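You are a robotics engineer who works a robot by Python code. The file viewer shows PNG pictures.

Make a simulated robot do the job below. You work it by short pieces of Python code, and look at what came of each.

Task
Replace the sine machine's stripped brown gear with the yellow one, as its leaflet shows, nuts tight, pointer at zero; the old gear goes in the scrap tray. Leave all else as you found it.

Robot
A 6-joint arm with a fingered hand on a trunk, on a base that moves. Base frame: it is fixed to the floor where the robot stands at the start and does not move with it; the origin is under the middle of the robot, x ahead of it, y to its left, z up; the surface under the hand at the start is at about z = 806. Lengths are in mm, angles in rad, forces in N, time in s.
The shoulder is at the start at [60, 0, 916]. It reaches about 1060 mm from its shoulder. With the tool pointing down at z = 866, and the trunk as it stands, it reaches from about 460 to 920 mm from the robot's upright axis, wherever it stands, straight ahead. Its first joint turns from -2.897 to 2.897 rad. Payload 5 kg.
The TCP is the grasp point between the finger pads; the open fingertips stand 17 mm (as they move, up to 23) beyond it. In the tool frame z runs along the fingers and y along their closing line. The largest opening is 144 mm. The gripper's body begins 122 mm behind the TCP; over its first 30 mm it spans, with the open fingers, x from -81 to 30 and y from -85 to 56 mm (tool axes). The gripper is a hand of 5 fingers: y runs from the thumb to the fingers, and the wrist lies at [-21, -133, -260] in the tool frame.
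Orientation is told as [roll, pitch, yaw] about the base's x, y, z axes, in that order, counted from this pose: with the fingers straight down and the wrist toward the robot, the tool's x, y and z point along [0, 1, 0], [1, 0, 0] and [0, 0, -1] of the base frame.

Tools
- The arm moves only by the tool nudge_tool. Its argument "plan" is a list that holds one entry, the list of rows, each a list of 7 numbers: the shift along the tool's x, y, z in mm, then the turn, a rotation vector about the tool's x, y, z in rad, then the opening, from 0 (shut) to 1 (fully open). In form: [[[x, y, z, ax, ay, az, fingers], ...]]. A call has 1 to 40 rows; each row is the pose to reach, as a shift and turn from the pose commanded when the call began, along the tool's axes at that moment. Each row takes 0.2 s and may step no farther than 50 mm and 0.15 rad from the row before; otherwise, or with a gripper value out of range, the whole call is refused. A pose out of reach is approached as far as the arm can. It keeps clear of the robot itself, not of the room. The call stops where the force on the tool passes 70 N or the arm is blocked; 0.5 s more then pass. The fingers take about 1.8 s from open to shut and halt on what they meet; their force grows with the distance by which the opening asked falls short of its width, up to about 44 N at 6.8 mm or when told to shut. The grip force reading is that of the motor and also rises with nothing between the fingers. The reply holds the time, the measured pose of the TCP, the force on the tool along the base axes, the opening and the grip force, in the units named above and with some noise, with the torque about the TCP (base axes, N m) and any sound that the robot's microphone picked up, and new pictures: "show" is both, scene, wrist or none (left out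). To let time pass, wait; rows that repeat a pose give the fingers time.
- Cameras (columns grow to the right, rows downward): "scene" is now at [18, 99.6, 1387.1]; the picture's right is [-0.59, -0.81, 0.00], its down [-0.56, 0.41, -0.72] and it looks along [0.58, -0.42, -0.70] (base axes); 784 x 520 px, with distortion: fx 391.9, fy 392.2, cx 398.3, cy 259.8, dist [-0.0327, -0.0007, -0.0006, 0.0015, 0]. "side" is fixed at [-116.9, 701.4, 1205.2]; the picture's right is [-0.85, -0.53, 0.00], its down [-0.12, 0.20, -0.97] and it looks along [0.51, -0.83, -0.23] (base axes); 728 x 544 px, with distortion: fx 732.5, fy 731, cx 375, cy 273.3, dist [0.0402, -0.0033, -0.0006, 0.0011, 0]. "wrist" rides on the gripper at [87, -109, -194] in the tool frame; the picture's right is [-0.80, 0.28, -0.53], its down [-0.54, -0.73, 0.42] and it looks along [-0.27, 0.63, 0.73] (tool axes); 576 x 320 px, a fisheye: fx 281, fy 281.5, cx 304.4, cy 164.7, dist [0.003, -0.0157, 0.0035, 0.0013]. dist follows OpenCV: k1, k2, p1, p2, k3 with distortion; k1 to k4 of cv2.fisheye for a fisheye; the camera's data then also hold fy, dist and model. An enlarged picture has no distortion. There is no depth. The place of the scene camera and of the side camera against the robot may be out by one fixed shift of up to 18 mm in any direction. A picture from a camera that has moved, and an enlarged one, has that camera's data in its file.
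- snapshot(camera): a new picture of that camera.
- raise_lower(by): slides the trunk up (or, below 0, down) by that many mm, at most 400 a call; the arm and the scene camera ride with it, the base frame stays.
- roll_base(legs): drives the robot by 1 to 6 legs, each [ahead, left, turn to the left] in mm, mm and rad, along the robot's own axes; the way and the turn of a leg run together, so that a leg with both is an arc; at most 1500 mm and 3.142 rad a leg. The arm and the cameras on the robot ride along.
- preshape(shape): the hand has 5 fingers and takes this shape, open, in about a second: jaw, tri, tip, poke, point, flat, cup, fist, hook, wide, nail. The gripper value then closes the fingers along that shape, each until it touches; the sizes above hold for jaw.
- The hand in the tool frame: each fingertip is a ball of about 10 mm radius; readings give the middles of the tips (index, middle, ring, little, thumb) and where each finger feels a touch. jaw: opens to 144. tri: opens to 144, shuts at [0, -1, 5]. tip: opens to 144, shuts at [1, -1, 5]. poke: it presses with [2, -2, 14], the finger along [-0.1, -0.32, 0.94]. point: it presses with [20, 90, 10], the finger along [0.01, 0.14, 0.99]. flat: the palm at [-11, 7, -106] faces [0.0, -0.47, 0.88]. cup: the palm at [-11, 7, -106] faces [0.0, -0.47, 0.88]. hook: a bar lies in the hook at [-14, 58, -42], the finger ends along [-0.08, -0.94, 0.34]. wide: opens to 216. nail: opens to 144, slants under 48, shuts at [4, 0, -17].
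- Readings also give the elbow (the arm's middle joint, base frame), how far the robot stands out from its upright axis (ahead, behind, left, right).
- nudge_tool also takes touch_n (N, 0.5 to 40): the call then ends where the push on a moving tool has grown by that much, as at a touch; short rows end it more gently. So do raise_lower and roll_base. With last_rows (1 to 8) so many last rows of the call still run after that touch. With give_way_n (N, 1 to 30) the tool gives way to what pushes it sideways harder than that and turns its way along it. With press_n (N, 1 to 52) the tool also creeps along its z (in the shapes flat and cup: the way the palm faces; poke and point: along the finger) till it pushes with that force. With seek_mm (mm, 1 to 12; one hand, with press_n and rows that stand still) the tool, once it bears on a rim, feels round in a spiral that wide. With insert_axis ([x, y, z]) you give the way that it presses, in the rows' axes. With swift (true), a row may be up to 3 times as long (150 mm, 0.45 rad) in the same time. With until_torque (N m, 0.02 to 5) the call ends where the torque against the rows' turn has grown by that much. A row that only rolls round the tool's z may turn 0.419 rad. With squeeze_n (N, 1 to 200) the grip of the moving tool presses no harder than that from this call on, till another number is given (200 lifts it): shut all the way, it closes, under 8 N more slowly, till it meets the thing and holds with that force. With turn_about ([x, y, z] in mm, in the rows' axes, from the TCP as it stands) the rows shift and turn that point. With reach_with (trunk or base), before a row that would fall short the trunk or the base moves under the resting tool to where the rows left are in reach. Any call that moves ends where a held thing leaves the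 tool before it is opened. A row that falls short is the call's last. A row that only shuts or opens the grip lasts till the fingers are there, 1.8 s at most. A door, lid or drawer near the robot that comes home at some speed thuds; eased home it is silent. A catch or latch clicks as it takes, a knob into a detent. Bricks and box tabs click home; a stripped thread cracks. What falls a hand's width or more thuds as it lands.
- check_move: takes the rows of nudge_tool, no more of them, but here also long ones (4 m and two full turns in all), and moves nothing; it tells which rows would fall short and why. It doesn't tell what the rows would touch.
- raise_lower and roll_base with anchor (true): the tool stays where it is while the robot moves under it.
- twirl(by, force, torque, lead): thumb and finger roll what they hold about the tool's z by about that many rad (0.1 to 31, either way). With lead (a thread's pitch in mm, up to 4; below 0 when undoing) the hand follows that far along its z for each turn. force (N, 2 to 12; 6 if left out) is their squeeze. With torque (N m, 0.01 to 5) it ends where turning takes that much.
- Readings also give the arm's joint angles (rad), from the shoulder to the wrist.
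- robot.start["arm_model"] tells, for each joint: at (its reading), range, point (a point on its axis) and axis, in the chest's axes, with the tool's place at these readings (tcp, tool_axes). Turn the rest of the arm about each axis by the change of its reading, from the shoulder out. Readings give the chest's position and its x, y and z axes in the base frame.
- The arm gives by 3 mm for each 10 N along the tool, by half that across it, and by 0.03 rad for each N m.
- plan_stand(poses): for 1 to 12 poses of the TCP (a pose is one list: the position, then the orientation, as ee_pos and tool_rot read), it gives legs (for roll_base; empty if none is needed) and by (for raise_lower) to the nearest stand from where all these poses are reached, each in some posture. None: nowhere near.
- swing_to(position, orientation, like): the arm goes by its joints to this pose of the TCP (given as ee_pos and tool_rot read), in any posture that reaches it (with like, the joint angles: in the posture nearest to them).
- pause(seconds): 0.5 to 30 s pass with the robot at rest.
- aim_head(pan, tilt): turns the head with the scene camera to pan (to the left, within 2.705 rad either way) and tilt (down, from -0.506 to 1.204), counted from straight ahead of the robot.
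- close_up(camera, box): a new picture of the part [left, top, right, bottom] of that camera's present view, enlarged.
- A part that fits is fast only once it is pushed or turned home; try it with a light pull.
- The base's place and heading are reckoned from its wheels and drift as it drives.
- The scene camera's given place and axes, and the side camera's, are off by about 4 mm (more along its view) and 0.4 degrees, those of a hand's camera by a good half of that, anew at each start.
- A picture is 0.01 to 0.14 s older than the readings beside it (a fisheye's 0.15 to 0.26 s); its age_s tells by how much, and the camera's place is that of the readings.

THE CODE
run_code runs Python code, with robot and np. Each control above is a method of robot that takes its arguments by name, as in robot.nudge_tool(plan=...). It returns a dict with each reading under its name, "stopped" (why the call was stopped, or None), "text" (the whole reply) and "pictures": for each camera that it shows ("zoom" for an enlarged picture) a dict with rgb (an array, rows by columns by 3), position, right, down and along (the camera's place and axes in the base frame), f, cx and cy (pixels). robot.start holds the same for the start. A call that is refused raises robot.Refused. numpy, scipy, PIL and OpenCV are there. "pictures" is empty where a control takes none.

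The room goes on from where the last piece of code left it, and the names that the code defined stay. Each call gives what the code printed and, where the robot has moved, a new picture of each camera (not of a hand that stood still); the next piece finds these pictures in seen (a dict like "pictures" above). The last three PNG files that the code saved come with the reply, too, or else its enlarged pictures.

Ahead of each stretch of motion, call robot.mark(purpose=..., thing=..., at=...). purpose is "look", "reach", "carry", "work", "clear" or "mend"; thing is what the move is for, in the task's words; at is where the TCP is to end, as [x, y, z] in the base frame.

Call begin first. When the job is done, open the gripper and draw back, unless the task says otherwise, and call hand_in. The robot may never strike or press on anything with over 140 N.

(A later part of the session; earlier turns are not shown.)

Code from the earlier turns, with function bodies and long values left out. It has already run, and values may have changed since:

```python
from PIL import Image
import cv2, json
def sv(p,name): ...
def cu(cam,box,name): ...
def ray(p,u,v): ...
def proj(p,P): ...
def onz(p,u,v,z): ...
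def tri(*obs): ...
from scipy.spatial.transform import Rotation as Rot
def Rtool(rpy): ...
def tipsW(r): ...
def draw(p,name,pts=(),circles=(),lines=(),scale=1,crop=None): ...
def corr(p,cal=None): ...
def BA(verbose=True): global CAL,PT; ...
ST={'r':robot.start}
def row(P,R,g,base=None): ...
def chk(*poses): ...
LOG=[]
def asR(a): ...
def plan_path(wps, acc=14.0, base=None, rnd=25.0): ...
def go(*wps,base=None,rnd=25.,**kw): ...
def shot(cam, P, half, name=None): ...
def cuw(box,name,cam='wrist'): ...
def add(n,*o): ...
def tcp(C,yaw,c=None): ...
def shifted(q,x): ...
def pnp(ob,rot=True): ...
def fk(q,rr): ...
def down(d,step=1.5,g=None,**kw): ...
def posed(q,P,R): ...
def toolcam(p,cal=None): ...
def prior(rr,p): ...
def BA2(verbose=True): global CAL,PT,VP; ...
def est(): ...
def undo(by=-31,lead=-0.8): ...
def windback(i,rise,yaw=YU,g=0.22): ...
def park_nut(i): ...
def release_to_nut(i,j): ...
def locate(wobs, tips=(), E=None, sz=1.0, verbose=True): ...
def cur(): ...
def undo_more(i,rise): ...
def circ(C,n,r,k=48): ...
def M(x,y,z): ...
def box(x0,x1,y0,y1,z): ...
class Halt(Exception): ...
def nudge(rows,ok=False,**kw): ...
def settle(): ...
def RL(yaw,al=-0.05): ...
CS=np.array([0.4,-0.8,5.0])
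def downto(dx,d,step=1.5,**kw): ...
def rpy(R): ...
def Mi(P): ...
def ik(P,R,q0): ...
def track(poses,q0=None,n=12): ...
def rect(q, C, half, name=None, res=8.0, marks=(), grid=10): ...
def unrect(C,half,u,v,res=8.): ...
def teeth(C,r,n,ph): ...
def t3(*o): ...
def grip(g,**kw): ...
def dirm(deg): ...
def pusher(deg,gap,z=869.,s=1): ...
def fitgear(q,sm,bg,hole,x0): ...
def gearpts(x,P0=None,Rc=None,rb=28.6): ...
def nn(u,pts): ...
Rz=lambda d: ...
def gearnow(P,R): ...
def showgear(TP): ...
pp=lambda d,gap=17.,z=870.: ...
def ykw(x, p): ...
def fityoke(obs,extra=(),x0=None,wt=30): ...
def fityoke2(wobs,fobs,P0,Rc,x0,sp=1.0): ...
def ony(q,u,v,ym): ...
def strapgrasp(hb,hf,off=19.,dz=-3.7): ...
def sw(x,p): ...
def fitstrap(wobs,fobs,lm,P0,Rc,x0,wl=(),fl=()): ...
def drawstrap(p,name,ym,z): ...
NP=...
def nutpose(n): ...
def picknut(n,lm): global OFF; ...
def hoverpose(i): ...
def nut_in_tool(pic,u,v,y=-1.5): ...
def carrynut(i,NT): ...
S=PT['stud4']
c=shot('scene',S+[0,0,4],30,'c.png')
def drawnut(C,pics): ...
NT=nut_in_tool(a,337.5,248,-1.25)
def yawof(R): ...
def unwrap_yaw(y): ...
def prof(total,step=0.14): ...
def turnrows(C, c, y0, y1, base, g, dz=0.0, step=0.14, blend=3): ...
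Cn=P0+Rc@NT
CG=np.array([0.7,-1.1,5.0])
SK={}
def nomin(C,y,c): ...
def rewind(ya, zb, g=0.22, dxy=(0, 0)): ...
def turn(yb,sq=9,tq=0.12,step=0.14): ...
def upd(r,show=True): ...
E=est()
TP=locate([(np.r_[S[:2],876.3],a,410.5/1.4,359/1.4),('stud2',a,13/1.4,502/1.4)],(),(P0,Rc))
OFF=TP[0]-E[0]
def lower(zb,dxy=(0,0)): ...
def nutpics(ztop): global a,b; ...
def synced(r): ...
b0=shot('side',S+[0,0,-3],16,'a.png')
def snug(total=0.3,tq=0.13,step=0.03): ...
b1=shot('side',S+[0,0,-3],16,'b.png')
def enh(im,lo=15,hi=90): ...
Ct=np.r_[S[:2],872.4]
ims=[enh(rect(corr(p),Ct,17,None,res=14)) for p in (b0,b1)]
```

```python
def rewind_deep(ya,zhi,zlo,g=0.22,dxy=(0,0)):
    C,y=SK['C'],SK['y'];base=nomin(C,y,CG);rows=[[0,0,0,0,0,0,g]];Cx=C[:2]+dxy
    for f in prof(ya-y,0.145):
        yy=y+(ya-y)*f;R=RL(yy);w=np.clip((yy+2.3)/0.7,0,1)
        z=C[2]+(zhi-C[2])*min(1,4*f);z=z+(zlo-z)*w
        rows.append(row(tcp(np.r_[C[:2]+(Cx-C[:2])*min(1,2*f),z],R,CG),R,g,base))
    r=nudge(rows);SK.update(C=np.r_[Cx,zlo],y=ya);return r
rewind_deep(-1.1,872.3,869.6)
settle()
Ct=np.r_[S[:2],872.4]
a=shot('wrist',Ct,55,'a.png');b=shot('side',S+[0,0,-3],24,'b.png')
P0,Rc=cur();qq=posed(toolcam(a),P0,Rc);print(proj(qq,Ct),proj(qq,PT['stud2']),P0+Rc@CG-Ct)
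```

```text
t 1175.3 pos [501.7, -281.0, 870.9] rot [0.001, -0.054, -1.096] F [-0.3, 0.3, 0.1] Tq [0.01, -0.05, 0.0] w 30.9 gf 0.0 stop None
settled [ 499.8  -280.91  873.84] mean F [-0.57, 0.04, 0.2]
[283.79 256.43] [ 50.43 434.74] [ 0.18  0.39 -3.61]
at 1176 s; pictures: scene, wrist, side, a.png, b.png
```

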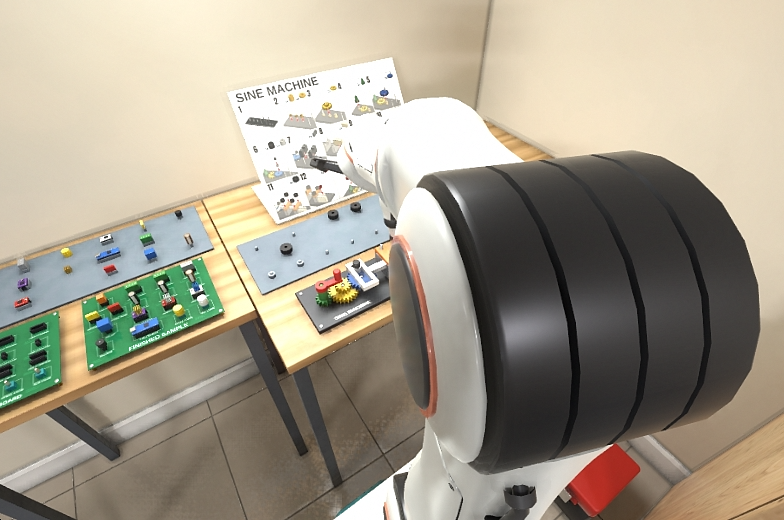

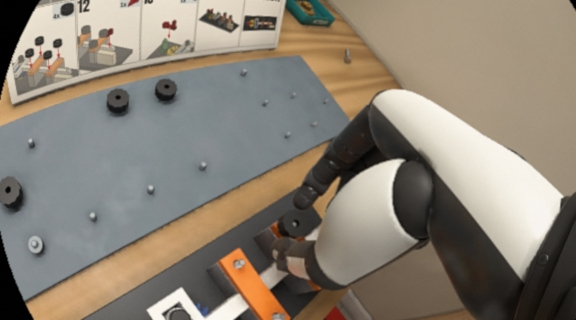

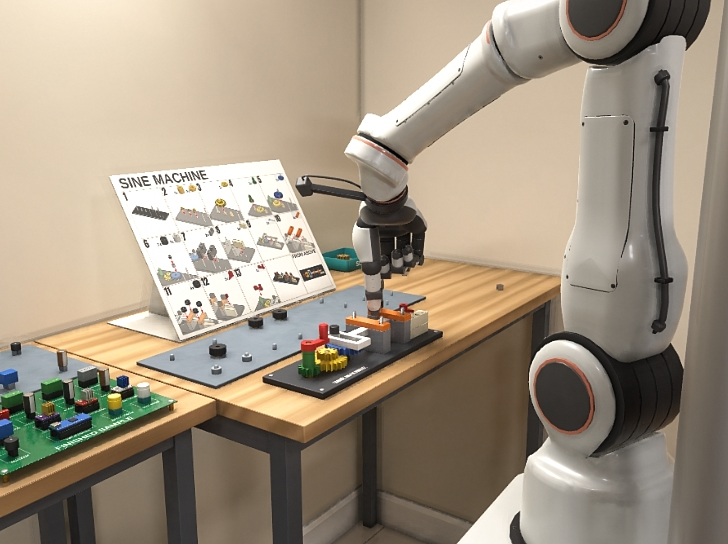

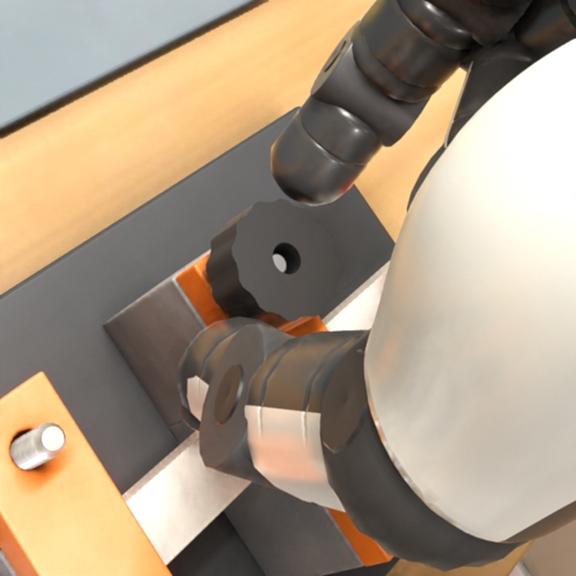

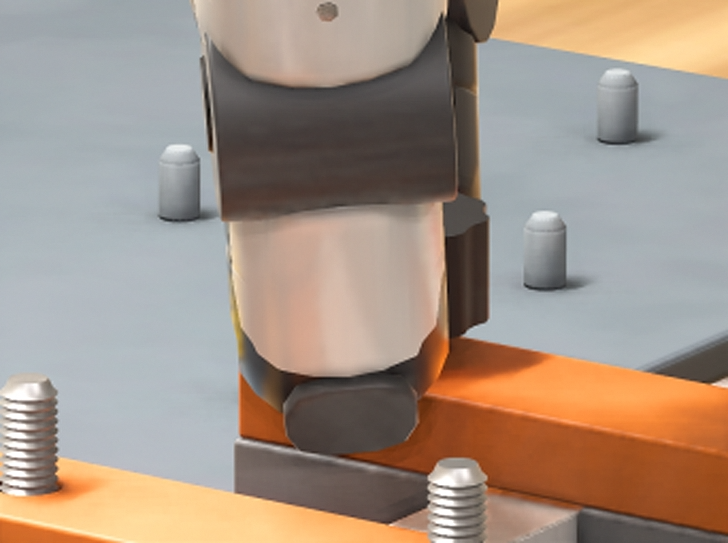

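```python
def topview():
    p=shot('wrist',Ct,30);P0,Rc=cur();return enh(rect(posed(toolcam(p),P0,Rc),Ct,17,None,res=14),20,120)
grip(0.0,squeeze_n=22);settle()
i0=topview()
r=snug(total=0.45,tq=0.28,step=0.03)
i1=topview()
Image.fromarray(np.hstack([i0,i1])).save('a.png')
b=shot('side',S+[0,0,-3],24,'b.png')
```

```text
t 1177.1 pos [501.8, -280.8, 870.4] rot [0.001, -0.056, -1.097] F [0.7, -0.4, 0.1] Tq [0.01, -0.01, 0.02] w 20.4 gf 21.8 stop None
    mean force: [0.47, -0.08, 0.09]
    touch: [[-1.0, 12.9, 5.1], -, -, -, [0.5, -14.1, 4.0]]
settled [ 500.01 -280.98  873.17] mean F [0.52, -0.1, 0.03]
t 1182.6 pos [500.9, -281.5, 871.8] rot [-0.003, -0.054, -1.546] F [-3.9, -0.7, 2.3] Tq [-0.01, 0.02, 0.16] w 19.5 gf 22.2 stop None
    touch: [[1.1, 11.8, 4.8], -, -, -, [-0.9, -14.3, 3.7]]
settled [ 498.12 -281.93  873.04] mean F [-3.66, -0.37, 1.06]
t 1183.1 pos [499.9, -281.6, 870.7] rot [-0.003, -0.054, -1.546] F [-4.5, 1.1, 0.9] Tq [0.0, 0.03, 0.13] w 19.5 gf 22.2 stop None
    mean force: [-3.66, -0.37, 1.06]
    touch: [[1.2, 12.7, 5.5], -, -, -, [2.6, -12.5, 4.2]]
at 1183 s; pictures: scene, wrist, side, a.png, b.png
```

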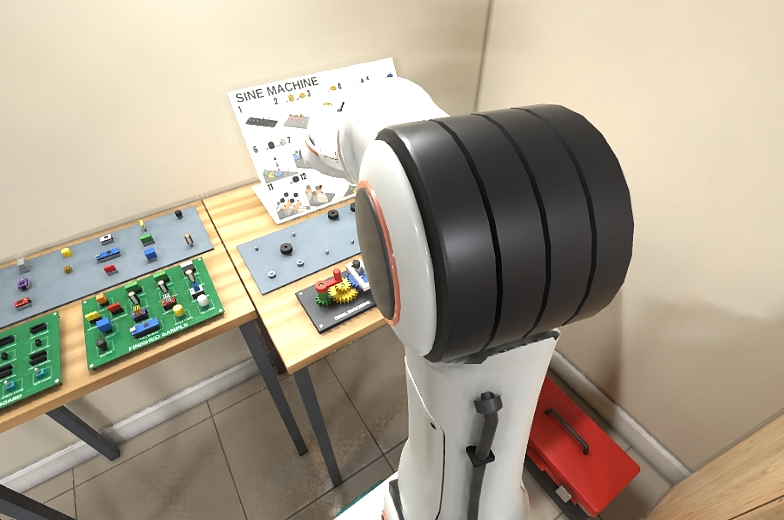

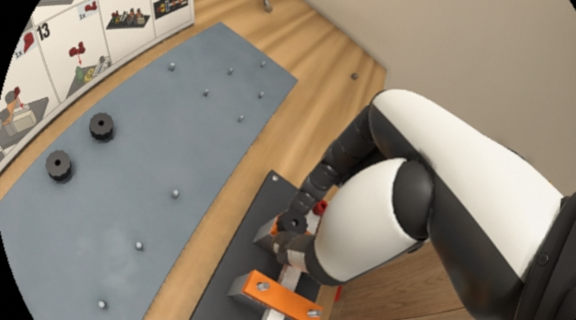

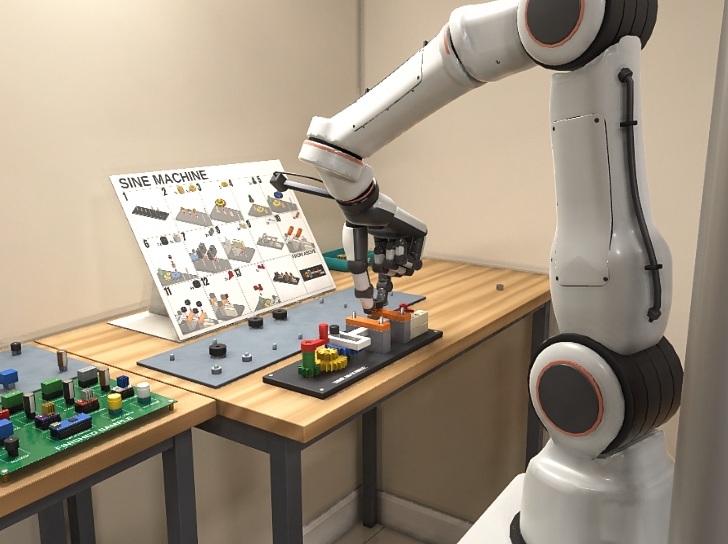

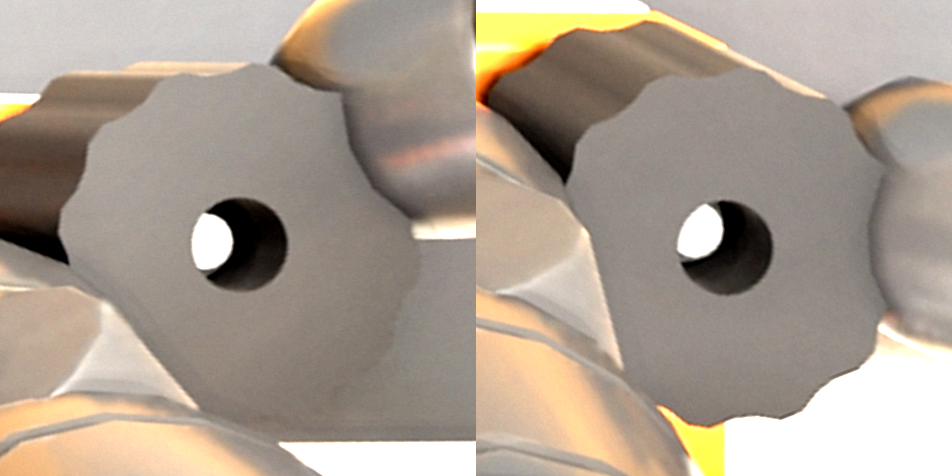

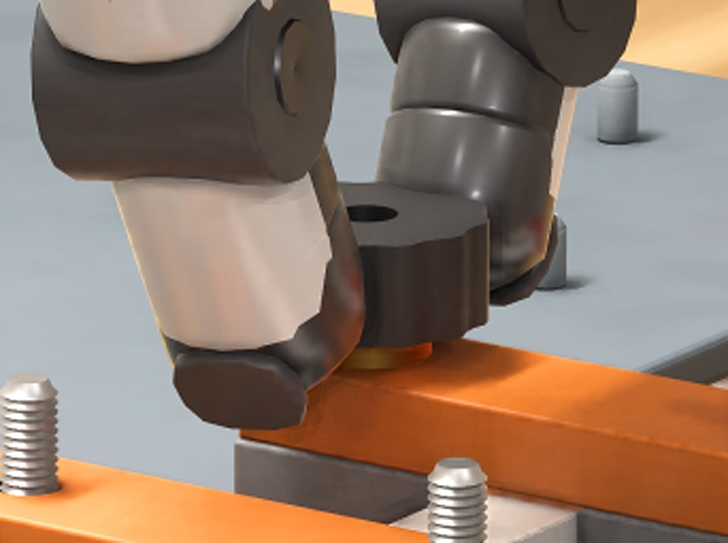

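```python
grip(0.0,squeeze_n=32)
r=snug(total=0.18,tq=0.17,step=0.03)
i2=topview()
Image.fromarray(np.hstack([i1,i2])).save('a.png')
b=shot('side',S+[0,0,-3],24,'b.png')
print(r['fingertips'])
```

```text
t 1183.8 pos [500.1, -281.5, 870.6] rot [-0.003, -0.054, -1.546] F [-2.4, -0.4, 0.8] Tq [0.01, -0.01, 0.12] w 18.4 gf 32.5 stop None
    mean force: [-3.91, -0.3, 0.95]
    touch: [[0.9, 12.2, 5.4], -, -, -, [2.3, -13.8, 4.5]]
t 1185.8 pos [501.5, -282.3, 871.4] rot [0.006, -0.055, -1.722] F [0.4, -0.9, -0.4] Tq [0.03, -0.01, 0.26] w 17.7 gf 32.0 stop None
    touch: [[0.4, 12.6, 5.5], -, -, -, [-0.6, -12.9, 3.9]]
settled [ 499.26 -281.8   873.66] mean F [-0.01, -0.95, 0.12]
t 1186.3 pos [501.5, -282.3, 871.4] rot [0.004, -0.055, -1.722] F [-0.8, -0.4, -0.4] Tq [-0.01, 0.0, 0.25] w 17.7 gf 31.8 stop None
    mean force: [-0.01, -0.95, 0.12]
    touch: [[0.2, 11.6, 5.0], -, -, -, [0.0, -12.9, 4.1]]
[[1.0, 18.2, 6.5], [-13.1, -3.0, -82.8], [-35.7, -6.3, -93.0], [-53.2, -7.4, -100.8], [-1.2, -20.5, 4.4]]
at 1186 s; pictures: scene, wrist, side, a.png, b.png
```

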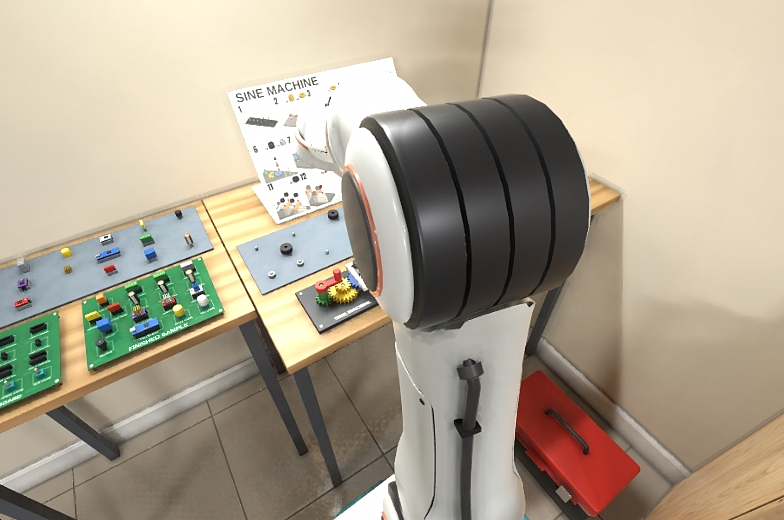

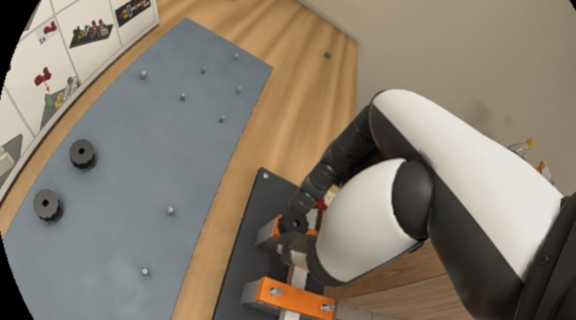

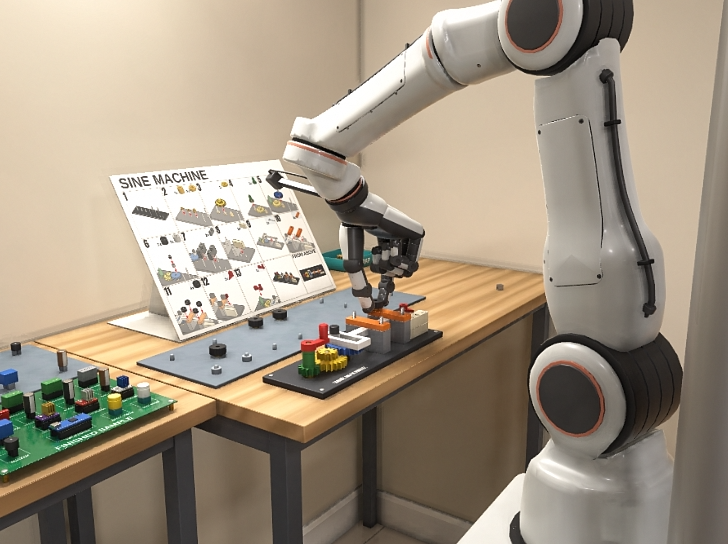

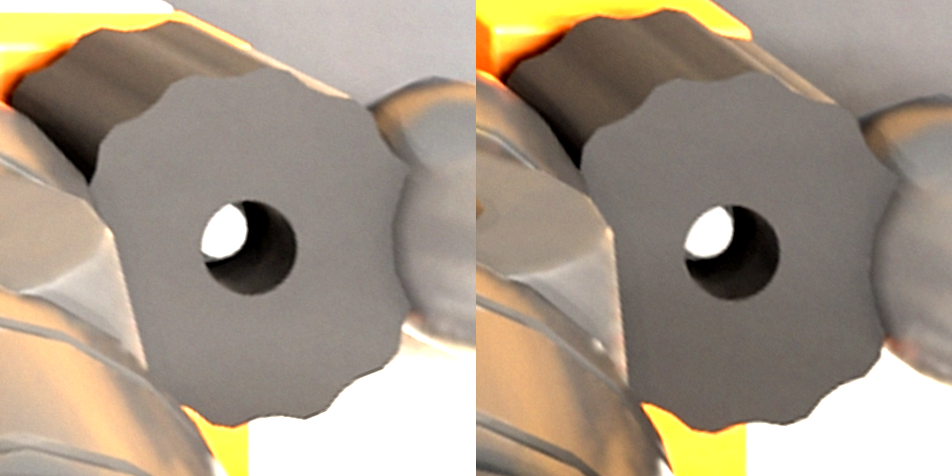

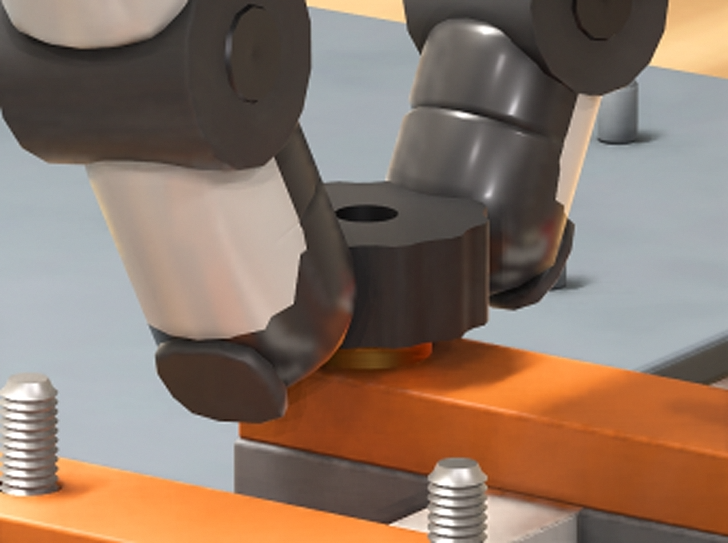

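```python
AL=-0.015;RN=RL(-0.88,AL)
def nutpose(n): return tcp(NP[n]-[0,0,3.4],RN,CS)
def tonut(n):
    global a,b
    Pn=nutpose(n);P0,Rc=cur()
    robot.mark(purpose='clear',thing='nut',at=[float(P0[0]),float(P0[1]),905])
    grip(0.21)
    robot.mark(purpose='reach',thing='nut',at=[float(v) for v in Pn])
    P0,Rc=cur();u=(Pn-P0)*[1,1,0];u/=np.linalg.norm(u)
    go((P0+[0,0,28],None,None,11),(P0+35*u+[0,0,36],None,None,24),(Pn-20*u+[0,0,50],RN,0.25,30),(Pn+[0,0,22],RN,0.25,14),rnd=12)
    settle()
    a=shot('wrist',NP[n]+[5,15,0],60,'a.png');b=shot('side',M(0,-30,862),55,'b.png')
    P0,Rc=cur();qq=posed(toolcam(a),P0,Rc);print({k:proj(qq,p) for k,p in NP.items()},proj(qq,PT['m1']),proj(qq,PT['m2']),proj(qq,PT['c2']))
tonut('B')
```

```text
t 1187.6 pos [502.8, -280.7, 872.2] rot [0.004, -0.056, -1.729] F [-0.1, -1.3, -0.6] Tq [-0.02, 0.0, 0.0] w 31.3 gf 0.0 stop None
    mean force: [-0.13, -0.37, -0.41]
t 1191.5 pos [703.8, -280.1, 841.8] rot [0.002, -0.008, -0.881] F [0.2, 0.1, 0.4] Tq [-0.02, -0.01, -0.02] w 35.1 gf 0.1 stop None
settled [ 701.93 -280.03  843.79] mean F [0.12, -0.05, -0.39]
{'D': array([133.66, 327.48]), 'B': array([368.46, 244.28]), 'A': array([442.28, 467.06]), 'C': array([-915.8 , 1273.28])} [-1898.88  1286.29] [-546.03  684.72] [-702.63 1782.38]
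at 1192 s; pictures: scene, wrist, side, a.png, b.png
```

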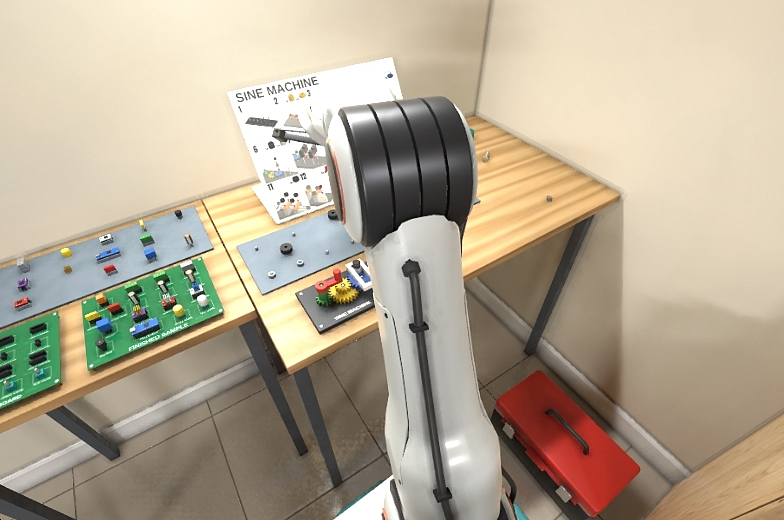

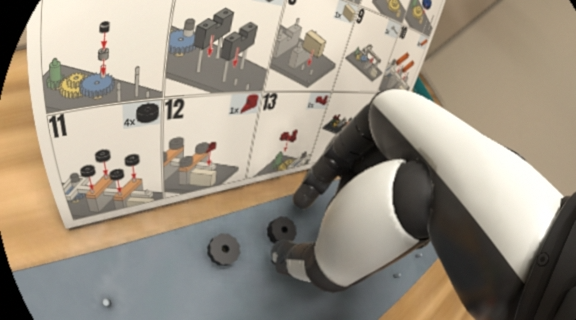

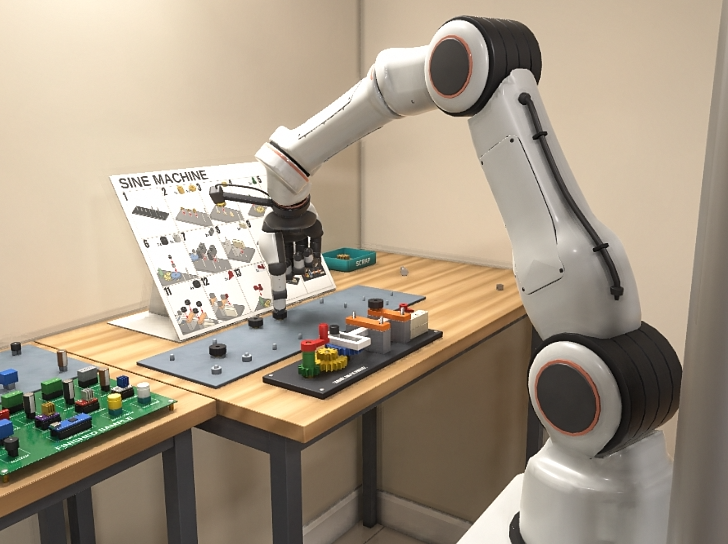

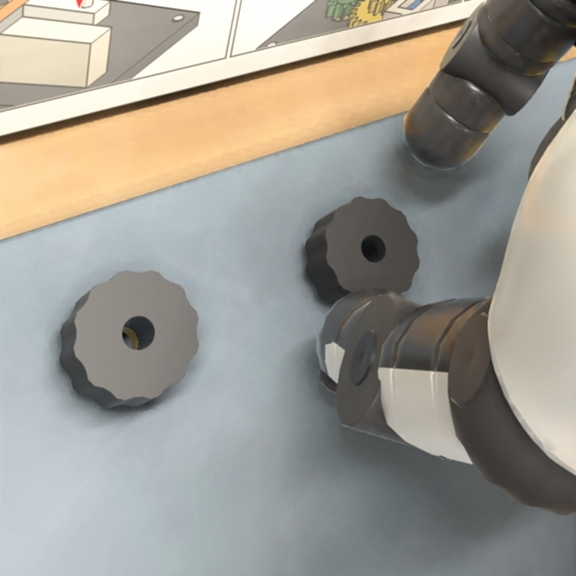

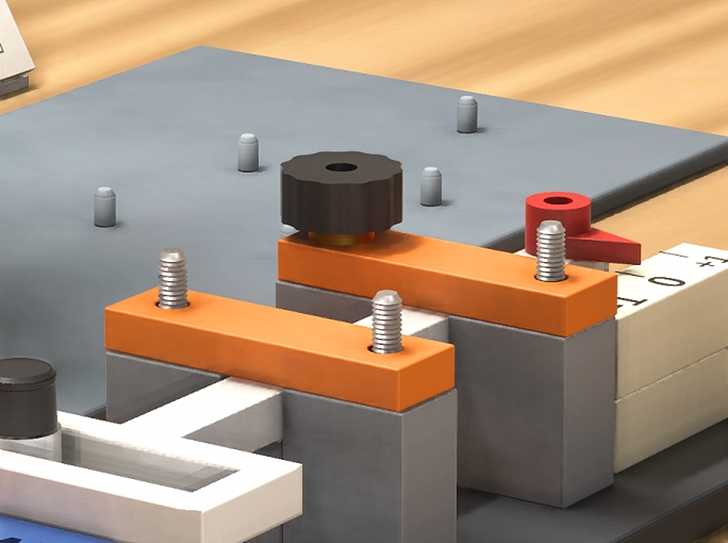

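```python
def fetch(n,i,lm):
    global a,b,c,S,Ct
    r=picknut(n,lm)
    assert 18<r['width']<28
    S=PT['stud%d'%i];Ct=np.r_[S[:2],872.4]
    robot.mark(purpose='carry',thing='nut',at=[float(S[0]),float(S[1]),879.])
    NT=np.array([1.2,-1.3,2.5]);Ph=tcp(np.r_[S[:2],887.5],RN,NT)
    P0,Rc=cur();u=(P0-Ph)*[1,1,0];u/=np.linalg.norm(u)
    go((P0+[0,0,8],None,None,3),(P0-4*u+[0,0,34],None,None,10),(P0-40*u+[0,0,902-P0[2]],None,None,16),(Ph+22*u+[0,0,16],RN,None,24),(Ph+[0,0,10],RN,None,12),(Ph,RN,None,6),rnd=12)
    settle();upd(ST['r'])
    b=shot('side',S+[0,0,4],30,'b.png');a=shot('wrist',S+[0,0,0],70,'a.png')
    P0,Rc=cur();qq=posed(toolcam(a),P0,Rc);print([(k,proj(qq,PT[k])) for k in ('stud1','stud2','stud3','stud4','ptr')],proj(qq,P0+Rc@NT))
fetch('B',3,[(NP['B'],a,373,248),(NP['D'],a,138,333)])
```

```text
shift [ 1.32  0.38 -0.27] [ 0.09 -0.03 -0.18] res [-0.3   0.32  0.17 -0.29]
t 1192.9 pos [704.3, -281.1, 826.5] rot [-0.005, -0.015, -0.88] F [0.0, -0.5, -0.6] Tq [-0.02, -0.03, -0.01] w 35.1 gf 0.1 stop None
[ 703.3  -279.92  827.93]
t 1194.2 pos [702.1, -278.8, 825.1] rot [-0.005, -0.013, -0.88] F [0.1, -0.9, 0.6] Tq [0.04, 0.01, 0.06] w 35.2 gf 0.0 stop stopped in row 4: the force on the tool changed by as much as was asked; the commanded pose now lies on the row's line, as far along as the tool got
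    touch: [-, -, -, -, [5.4, -34.0, 18.1]]
t 1195.7 pos [702.3, -279.2, 824.9] rot [-0.005, -0.015, -0.88] F [-0.1, 0.0, -0.4] Tq [0.0, 0.02, -0.02] w 21.2 gf 16.7 stop None
    mean force: [0.06, 0.14, 0.47]
    touch: [[1.8, 12.4, 5.4], -, -, -, [-0.9, -12.8, 3.7]]
t 1200.9 pos [448.5, -280.8, 888.3] rot [-0.005, -0.015, -0.88] F [-0.7, -0.5, -0.1] Tq [-0.02, 0.03, -0.05] w 21.2 gf 16.1 stop None
    touch: [[1.7, 12.6, 5.1], -, -, -, [0.4, -14.0, 4.2]]
settled [ 448.46 -279.88  889.84] mean F [-0.18, 0.09, -0.11]
t 1201.5 pos [448.4, -280.7, 888.6] rot [-0.005, -0.015, -0.88] F [0.3, 0.8, 0.3] Tq [-0.01, 0.0, 0.01] w 21.2 gf 15.8 stop None
    mean force: [-0.18, 0.09, -0.11]
    touch: [[2.1, 11.5, 4.9], -, -, -, [1.2, -12.6, 3.5]]
[('stud1', array([ 93.47, 339.79])), ('stud2', array([ 19.84, 131.99])), ('stud3', array([301.39, 253.99])), ('stud4', array([229.14,  81.6 ])), ('ptr', array([361.6 , 140.74]))] [335.63 233.5 ]
at 1201 s; pictures: scene, wrist, side, b.png, a.png
```

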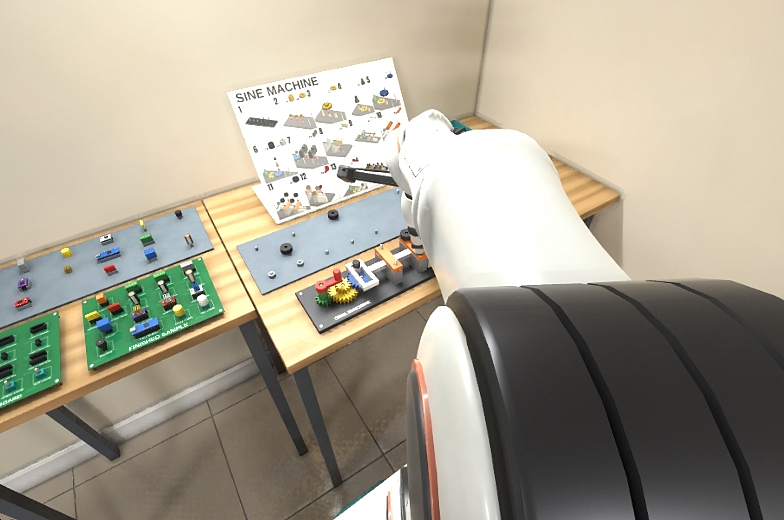

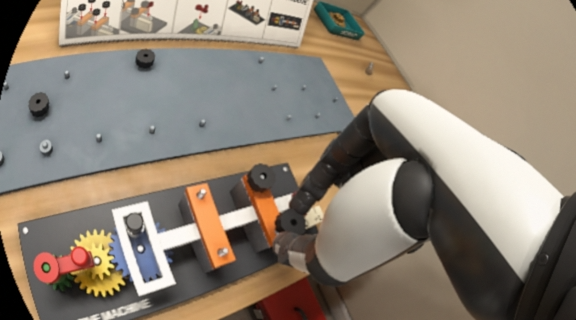

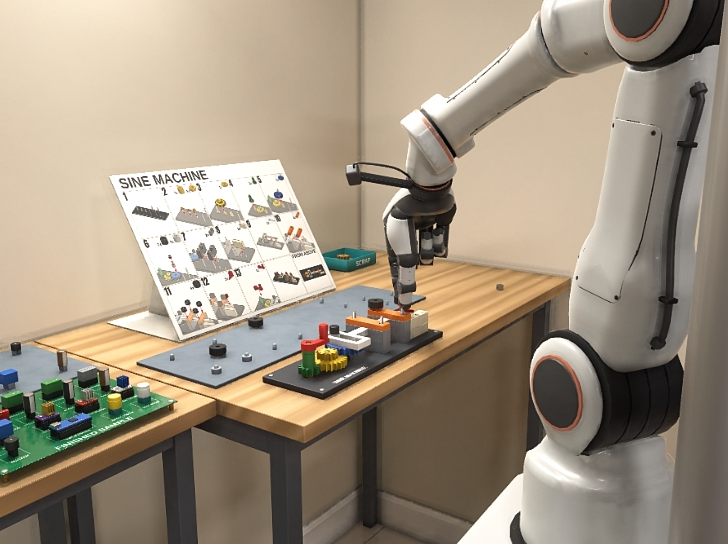

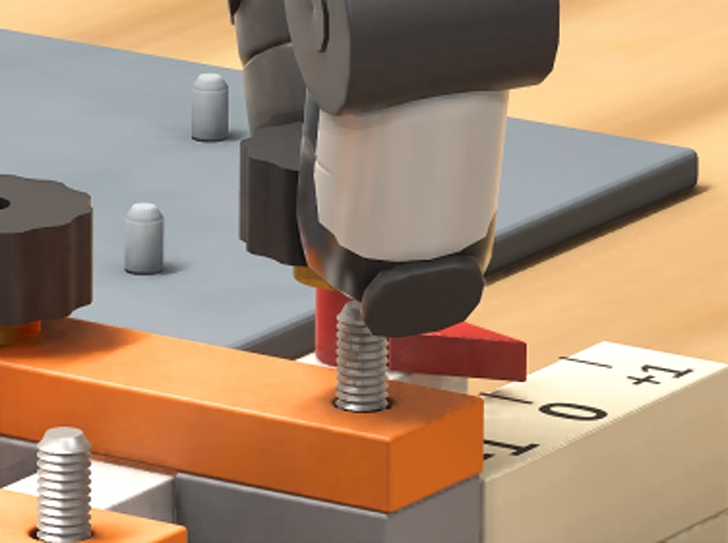

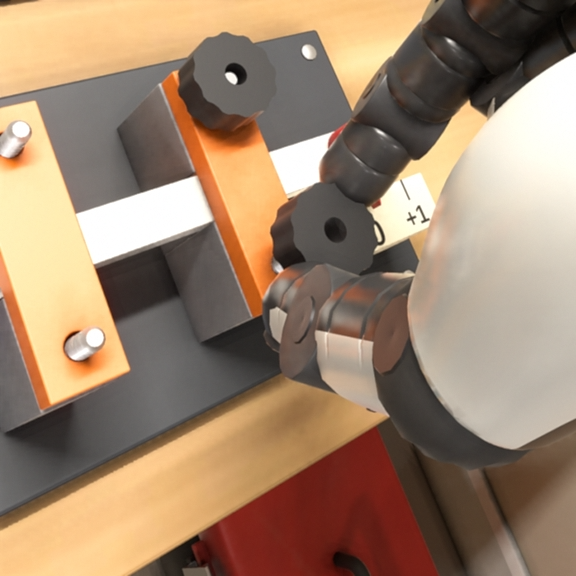

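```python
def nut_offset(lm,hole,y):
    global E,TP,NT,Cn
    E=est();P0,Rc=cur();TP=locate(lm,(),(P0,Rc))
    NT=nut_in_tool(a,*hole,y);Cn=TP[0]+TP[1]@NT;print(NT,Cn-S)
    drawnut(Cn,[(corr(b),'b.png'),(posed(toolcam(a),*TP),'a.png')])
nut_offset([('stud1',a,94,337.5),('stud2',a,21,129.5),(np.r_[PT['stud4'][:2],872.4],a,235,74)],(335.5,229.5),-0.6)
def RLs(y): return RL(y,AL)
def nomin(C,y,c): return tcp(C,RLs(y),c),RLs(y)
P0,Rc=TP
for ye in (-3.35,-3.45):
    print(robot.check_move(plan=[[row(*nomin(np.r_[S[:2],871],y,CG),0,(P0,Rc)) for y in np.linspace(-0.82,ye,19)]])['text'])
```

```text
shift [-0.47  0.31 -0.21] [ 0.02  0.1  -0.02] res [ 0.16 -0.28 -0.26  0.04  0.06  0.37]
[ 1.8  -0.6   2.03] [ 0.87  0.24 18.68]
every row is in reach
fingertips at the last pose, as now bent (base frame): [[429.0, -275.0, 869.0], [454.0, -267.0, 958.0], [463.0, -245.0, 968.0], [467.0, -229.0, 975.0], [469.0, -284.0, 870.0]]
every row is in reach
fingertips at the last pose, as now bent (base frame): [[429.0, -273.0, 869.0], [455.0, -268.0, 958.0], [466.0, -246.0, 968.0], [472.0, -232.0, 975.0], [468.0, -286.0, 870.0]]
at 1201 s; pictures: scene, wrist, side, b.png, a.png
```

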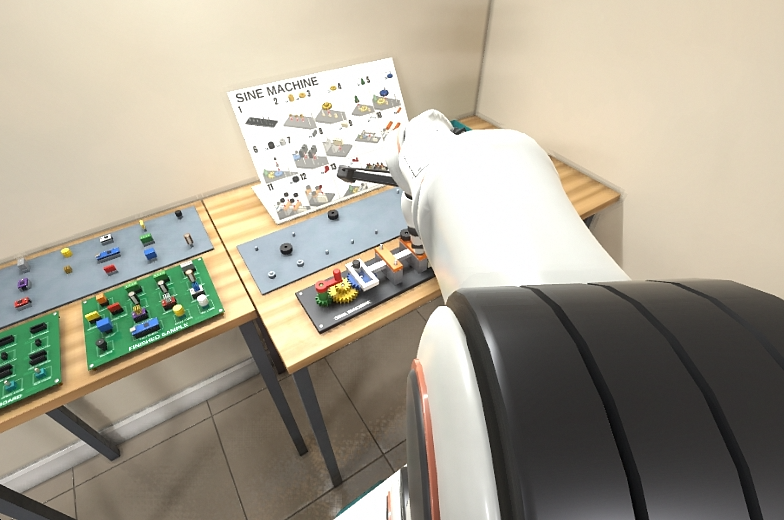

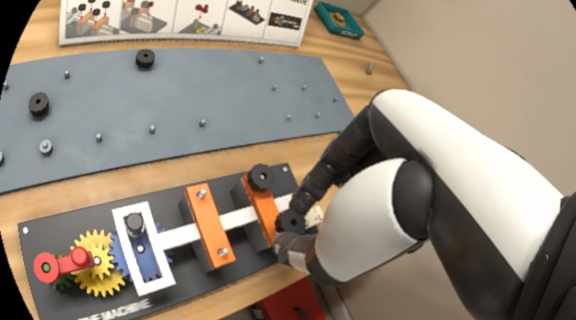

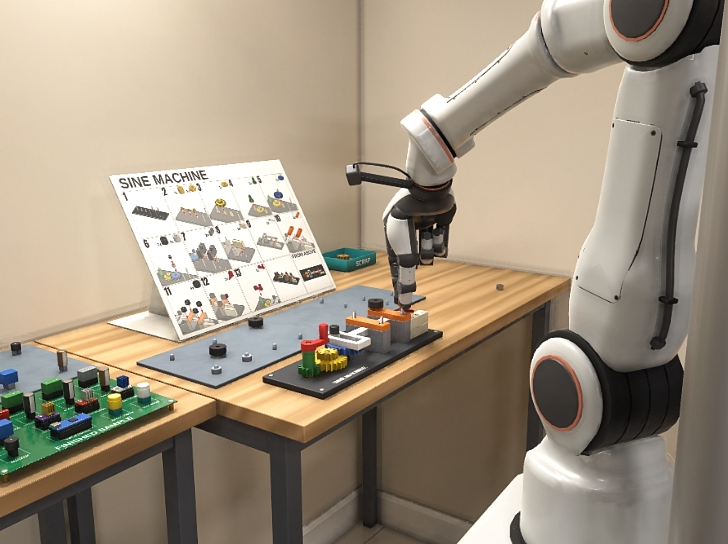

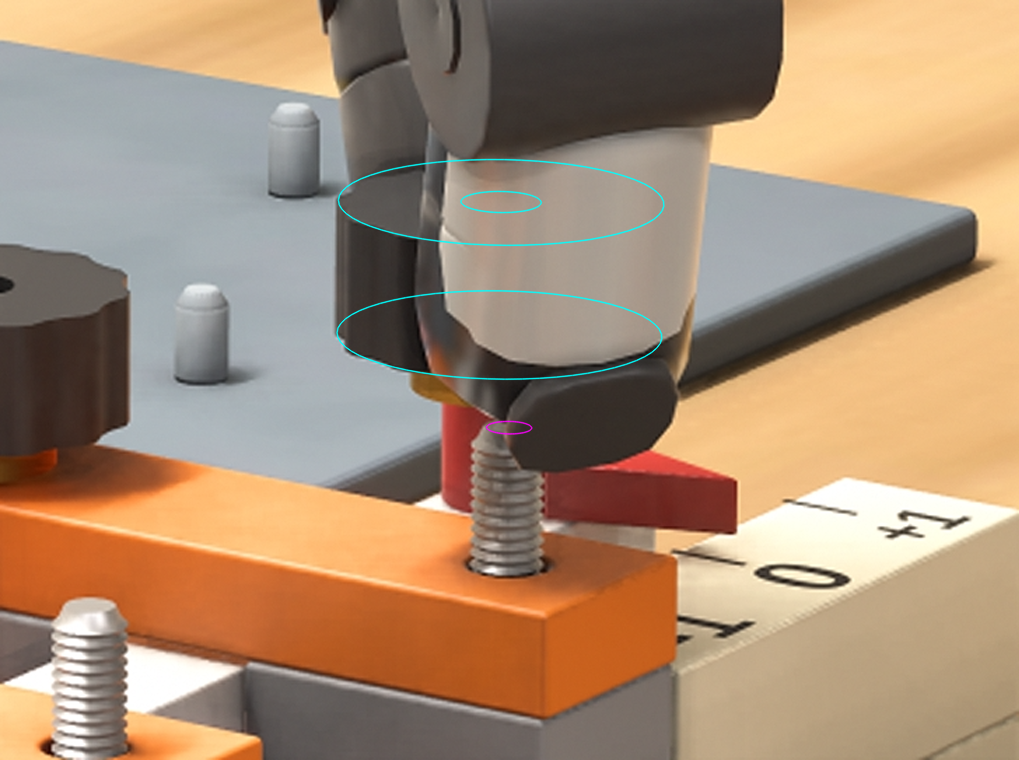

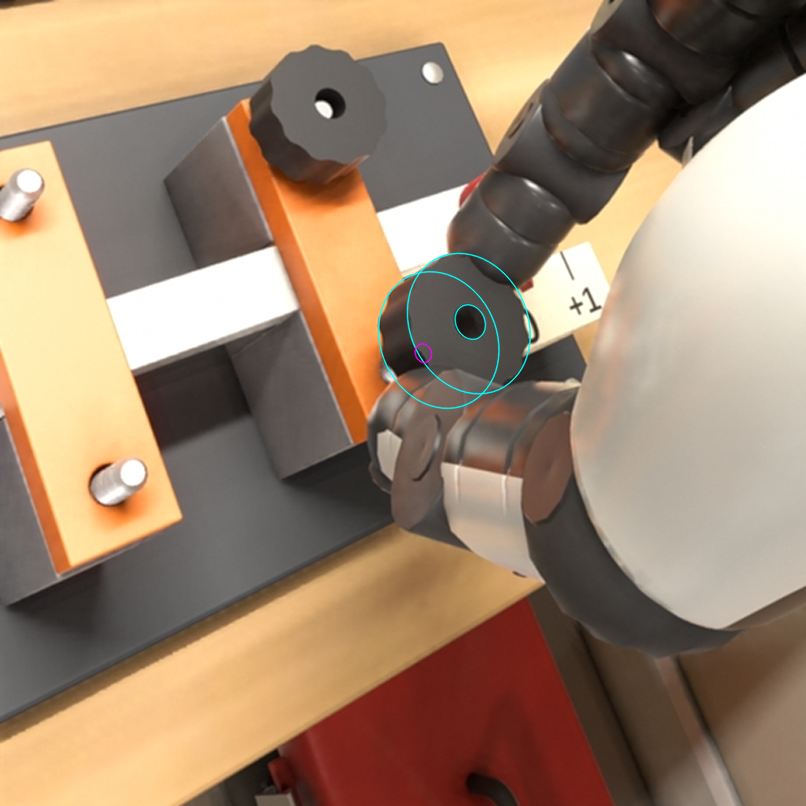

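```python
def turnrows(C,c,y0,y1,base,g,dz=0.,step=0.14,blend=3):
    P0,Rc=base;Rs=RLs(y0);eP=P0-tcp(C,Rs,c);eR=Rot.from_matrix(Rc@Rs.T).as_rotvec();rows=[]
    for k,f in enumerate(prof(y1-y0,step)):
        w=max(0,1-(k+1)/blend);R=Rot.from_rotvec(eR*w).as_matrix()@RLs(y0+(y1-y0)*f)
        rows.append(row(tcp(C+[0,0,dz*f],R,c)+eP*w,R,g,base))
    return rows
def rewind(ya,zb,g=0.195,dxy=(0,0),zlo=None):
    C,y=SK['C'],SK['y'];base=nomin(C,y,CG);rows=[[0,0,0,0,0,0,g]];Cx=C[:2]+dxy;zlo=zb if zlo is None else zlo
    for f in prof(ya-y,0.145):
        yy=y+(ya-y)*f;w=np.clip((yy+2.3)/0.7,0,1)
        z=C[2]+(zb-C[2])*min(1,4*f);z=z+(zlo-z)*w
        rows.append(row(*nomin(np.r_[C[:2]+(Cx-C[:2])*min(1,2*f),z],yy,CG),g,base))
    r=nudge(rows);SK.update(C=np.r_[Cx,zlo],y=ya);return r
def turn(yb,sq=9,tq=0.12,step=0.14):
    C,y=SK['C'],SK['y'];base=nomin(C,y,CG);dz=(yb-y)/2/np.pi
    r=grip(0.0,squeeze_n=sq)
    rows=[row(*nomin(C+[0,0,dz*f],y+(yb-y)*f,CG),0.0,base) for f in prof(yb-y,step)]
    r=nudge(rows,until_torque=tq);SK.update(C=C+[0,0,dz],y=yb)
    if r['stopped']: synced(r)
    return r
def setnut(extra=(0,0)):
    global OFF
    OFF=TP[0]-E[0];P0,Rc=TP;d=(S-Cn)[:2]+extra;dz=Cn[2]-876.7+1.8
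    zs=np.r_[0.5,np.arange(1.5,dz,1.25),dz]
    r=nudge([row(P0+np.r_[d*min(1,(i+1)/2),-z],Rc,ST['g'],(P0,Rc)) for i,z in enumerate(zs)],touch_n=3)
    settle();P0,Rc=cur();print('nut top',P0+Rc@NT-[S[0],S[1],0]);return (P0+Rc@NT)[2]
def startnut(ye=-3.4):
    P0,Rc=cur();y0=unwrap_yaw(yawof(Rc));F=np.array(ST['r']['mean force'])
    C=P0+Rc@NT+np.r_[F[:2]*0.4,0]
    rows=turnrows(C,NT,y0,ye,(P0,Rc),ST['g'],dz=-0.4)
    robot.mark(purpose='work',thing='nut',at=[float(v) for v in Ct])
    r=nudge(rows,press_n=2,until_torque=0.15);settle();upd(ST['r'])
    Pn=tcp(C,RLs(ye),NT);Pn[2]=cur()[0][2]
    SK.update(C=Pn+RLs(ye)@CG,y=ye);print(SK);return r
zt=setnut((-0.15,-0.1))
if 875.3<zt<878: startnut()
nutpics(876.3)
```

```text
t 1204.1 pos [447.9, -282.2, 877.4] rot [-0.001, -0.017, -0.878] F [0.9, 0.5, 0.0] Tq [-0.01, 0.01, 0.01] w 21.1 gf 16.4 stop stopped in row 11: the force on the tool changed by as much as was asked; the commanded pose now lies on the row's line, as far along as the tool got
    touch: [[2.3, 12.6, 5.5], -, -, -, [0.9, -13.1, 3.8]]
settled [ 447.06 -280.98  878.79] mean F [0.99, 0.82, -0.28]
nut top [ -0.05  -1.15 876.74]
t 1209.3 pos [449.8, -277.6, 875.8] rot [0.003, -0.018, 2.876] F [0.1, 2.8, 2.1] Tq [0.04, 0.05, 0.02] w 21.3 gf 16.0 stop None
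    touch: [[1.5, 11.3, 5.2], -, -, -, [0.9, -12.6, 3.9]]
settled [ 448.58 -276.15  877.74] mean F [-0.38, 2.83, 2.6]
t 1209.8 pos [449.8, -277.6, 875.8] rot [0.005, -0.018, 2.876] F [0.5, 2.9, 1.7] Tq [0.03, 0.01, 0.0] w 21.3 gf 16.4 stop None
    mean force: [-0.38, 2.83, 2.6]
    touch: [[2.1, 12.6, 4.3], -, -, -, [0.6, -12.7, 3.7]]
{'C': array([ 449.21, -278.11,  872.72]), 'y': -3.4}
at 1210 s; pictures: scene, wrist, side, b.png
```

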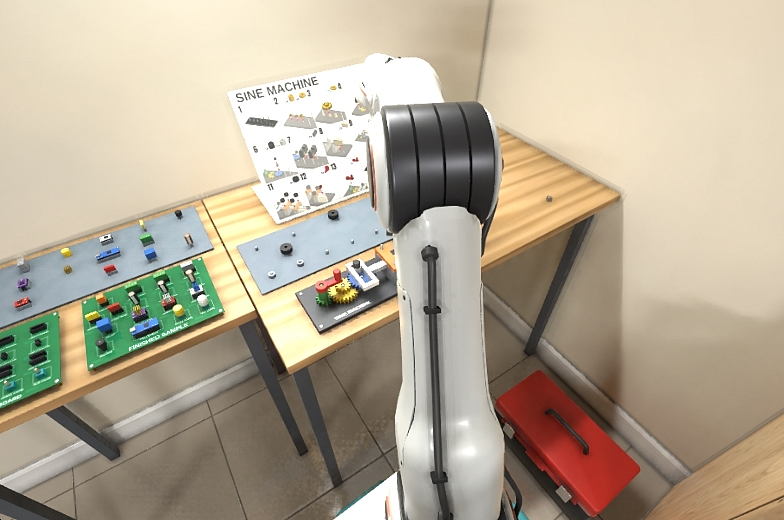

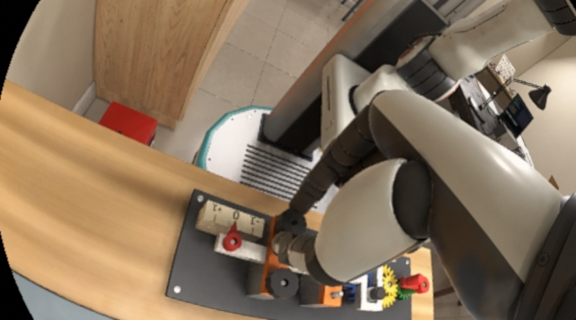

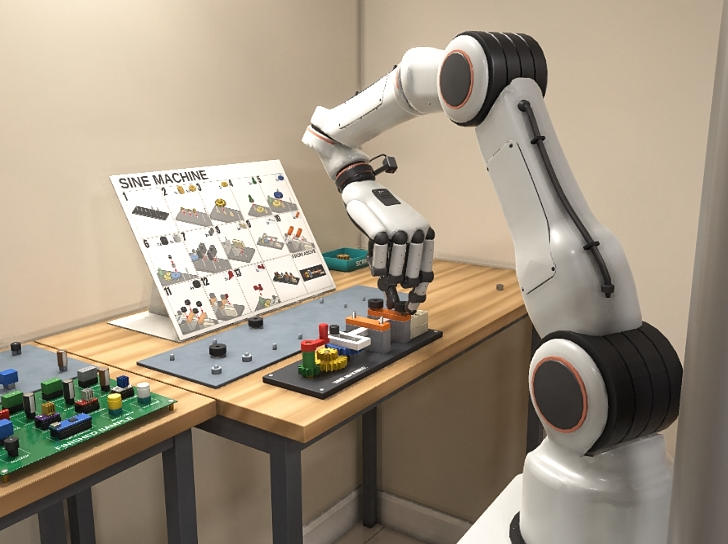

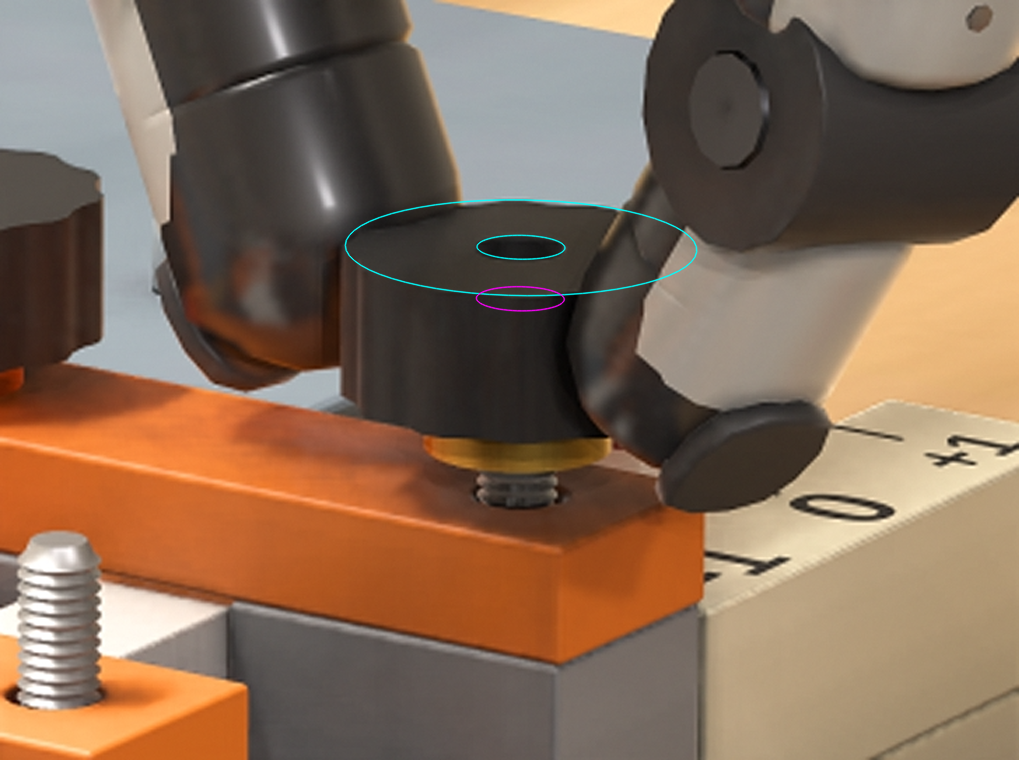

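```python
def firstback():
    global a,b
    rewind(-0.85,871.5,dxy=(S[:2]-SK['C'][:2])*0.6)
    settle()
    a=shot('wrist',S+[0,0,0],70,'a.png');b=shot('side',S+[0,0,-3],24,'b.png')
    P0,Rc=cur();qq=posed(toolcam(a),P0,Rc)
    print(proj(qq,np.r_[S[:2],876.25]),[(k,proj(qq,PT[k])) for k in ('stud1','stud2')],P0+Rc@CG-[S[0],S[1],0],SK)
firstback()
```

```text
t 1215.1 pos [450.2, -279.4, 875.4] rot [-0.002, -0.014, -0.848] F [0.7, 0.2, -0.7] Tq [0.0, 0.01, 0.02] w 27.6 gf 0.0 stop None
settled [ 448.96 -278.96  876.5 ] mean F [-0.09, 0.05, 0.22]
[310.48 247.92] [('stud1', array([ 89.98, 332.2 ])), ('stud2', array([ 21.03, 124.26]))] [  0.67   0.5  871.48] {'C': array([ 448.56, -278.19,  871.5 ]), 'y': -0.85}
at 1216 s; pictures: scene, wrist, side, a.png, b.png
```

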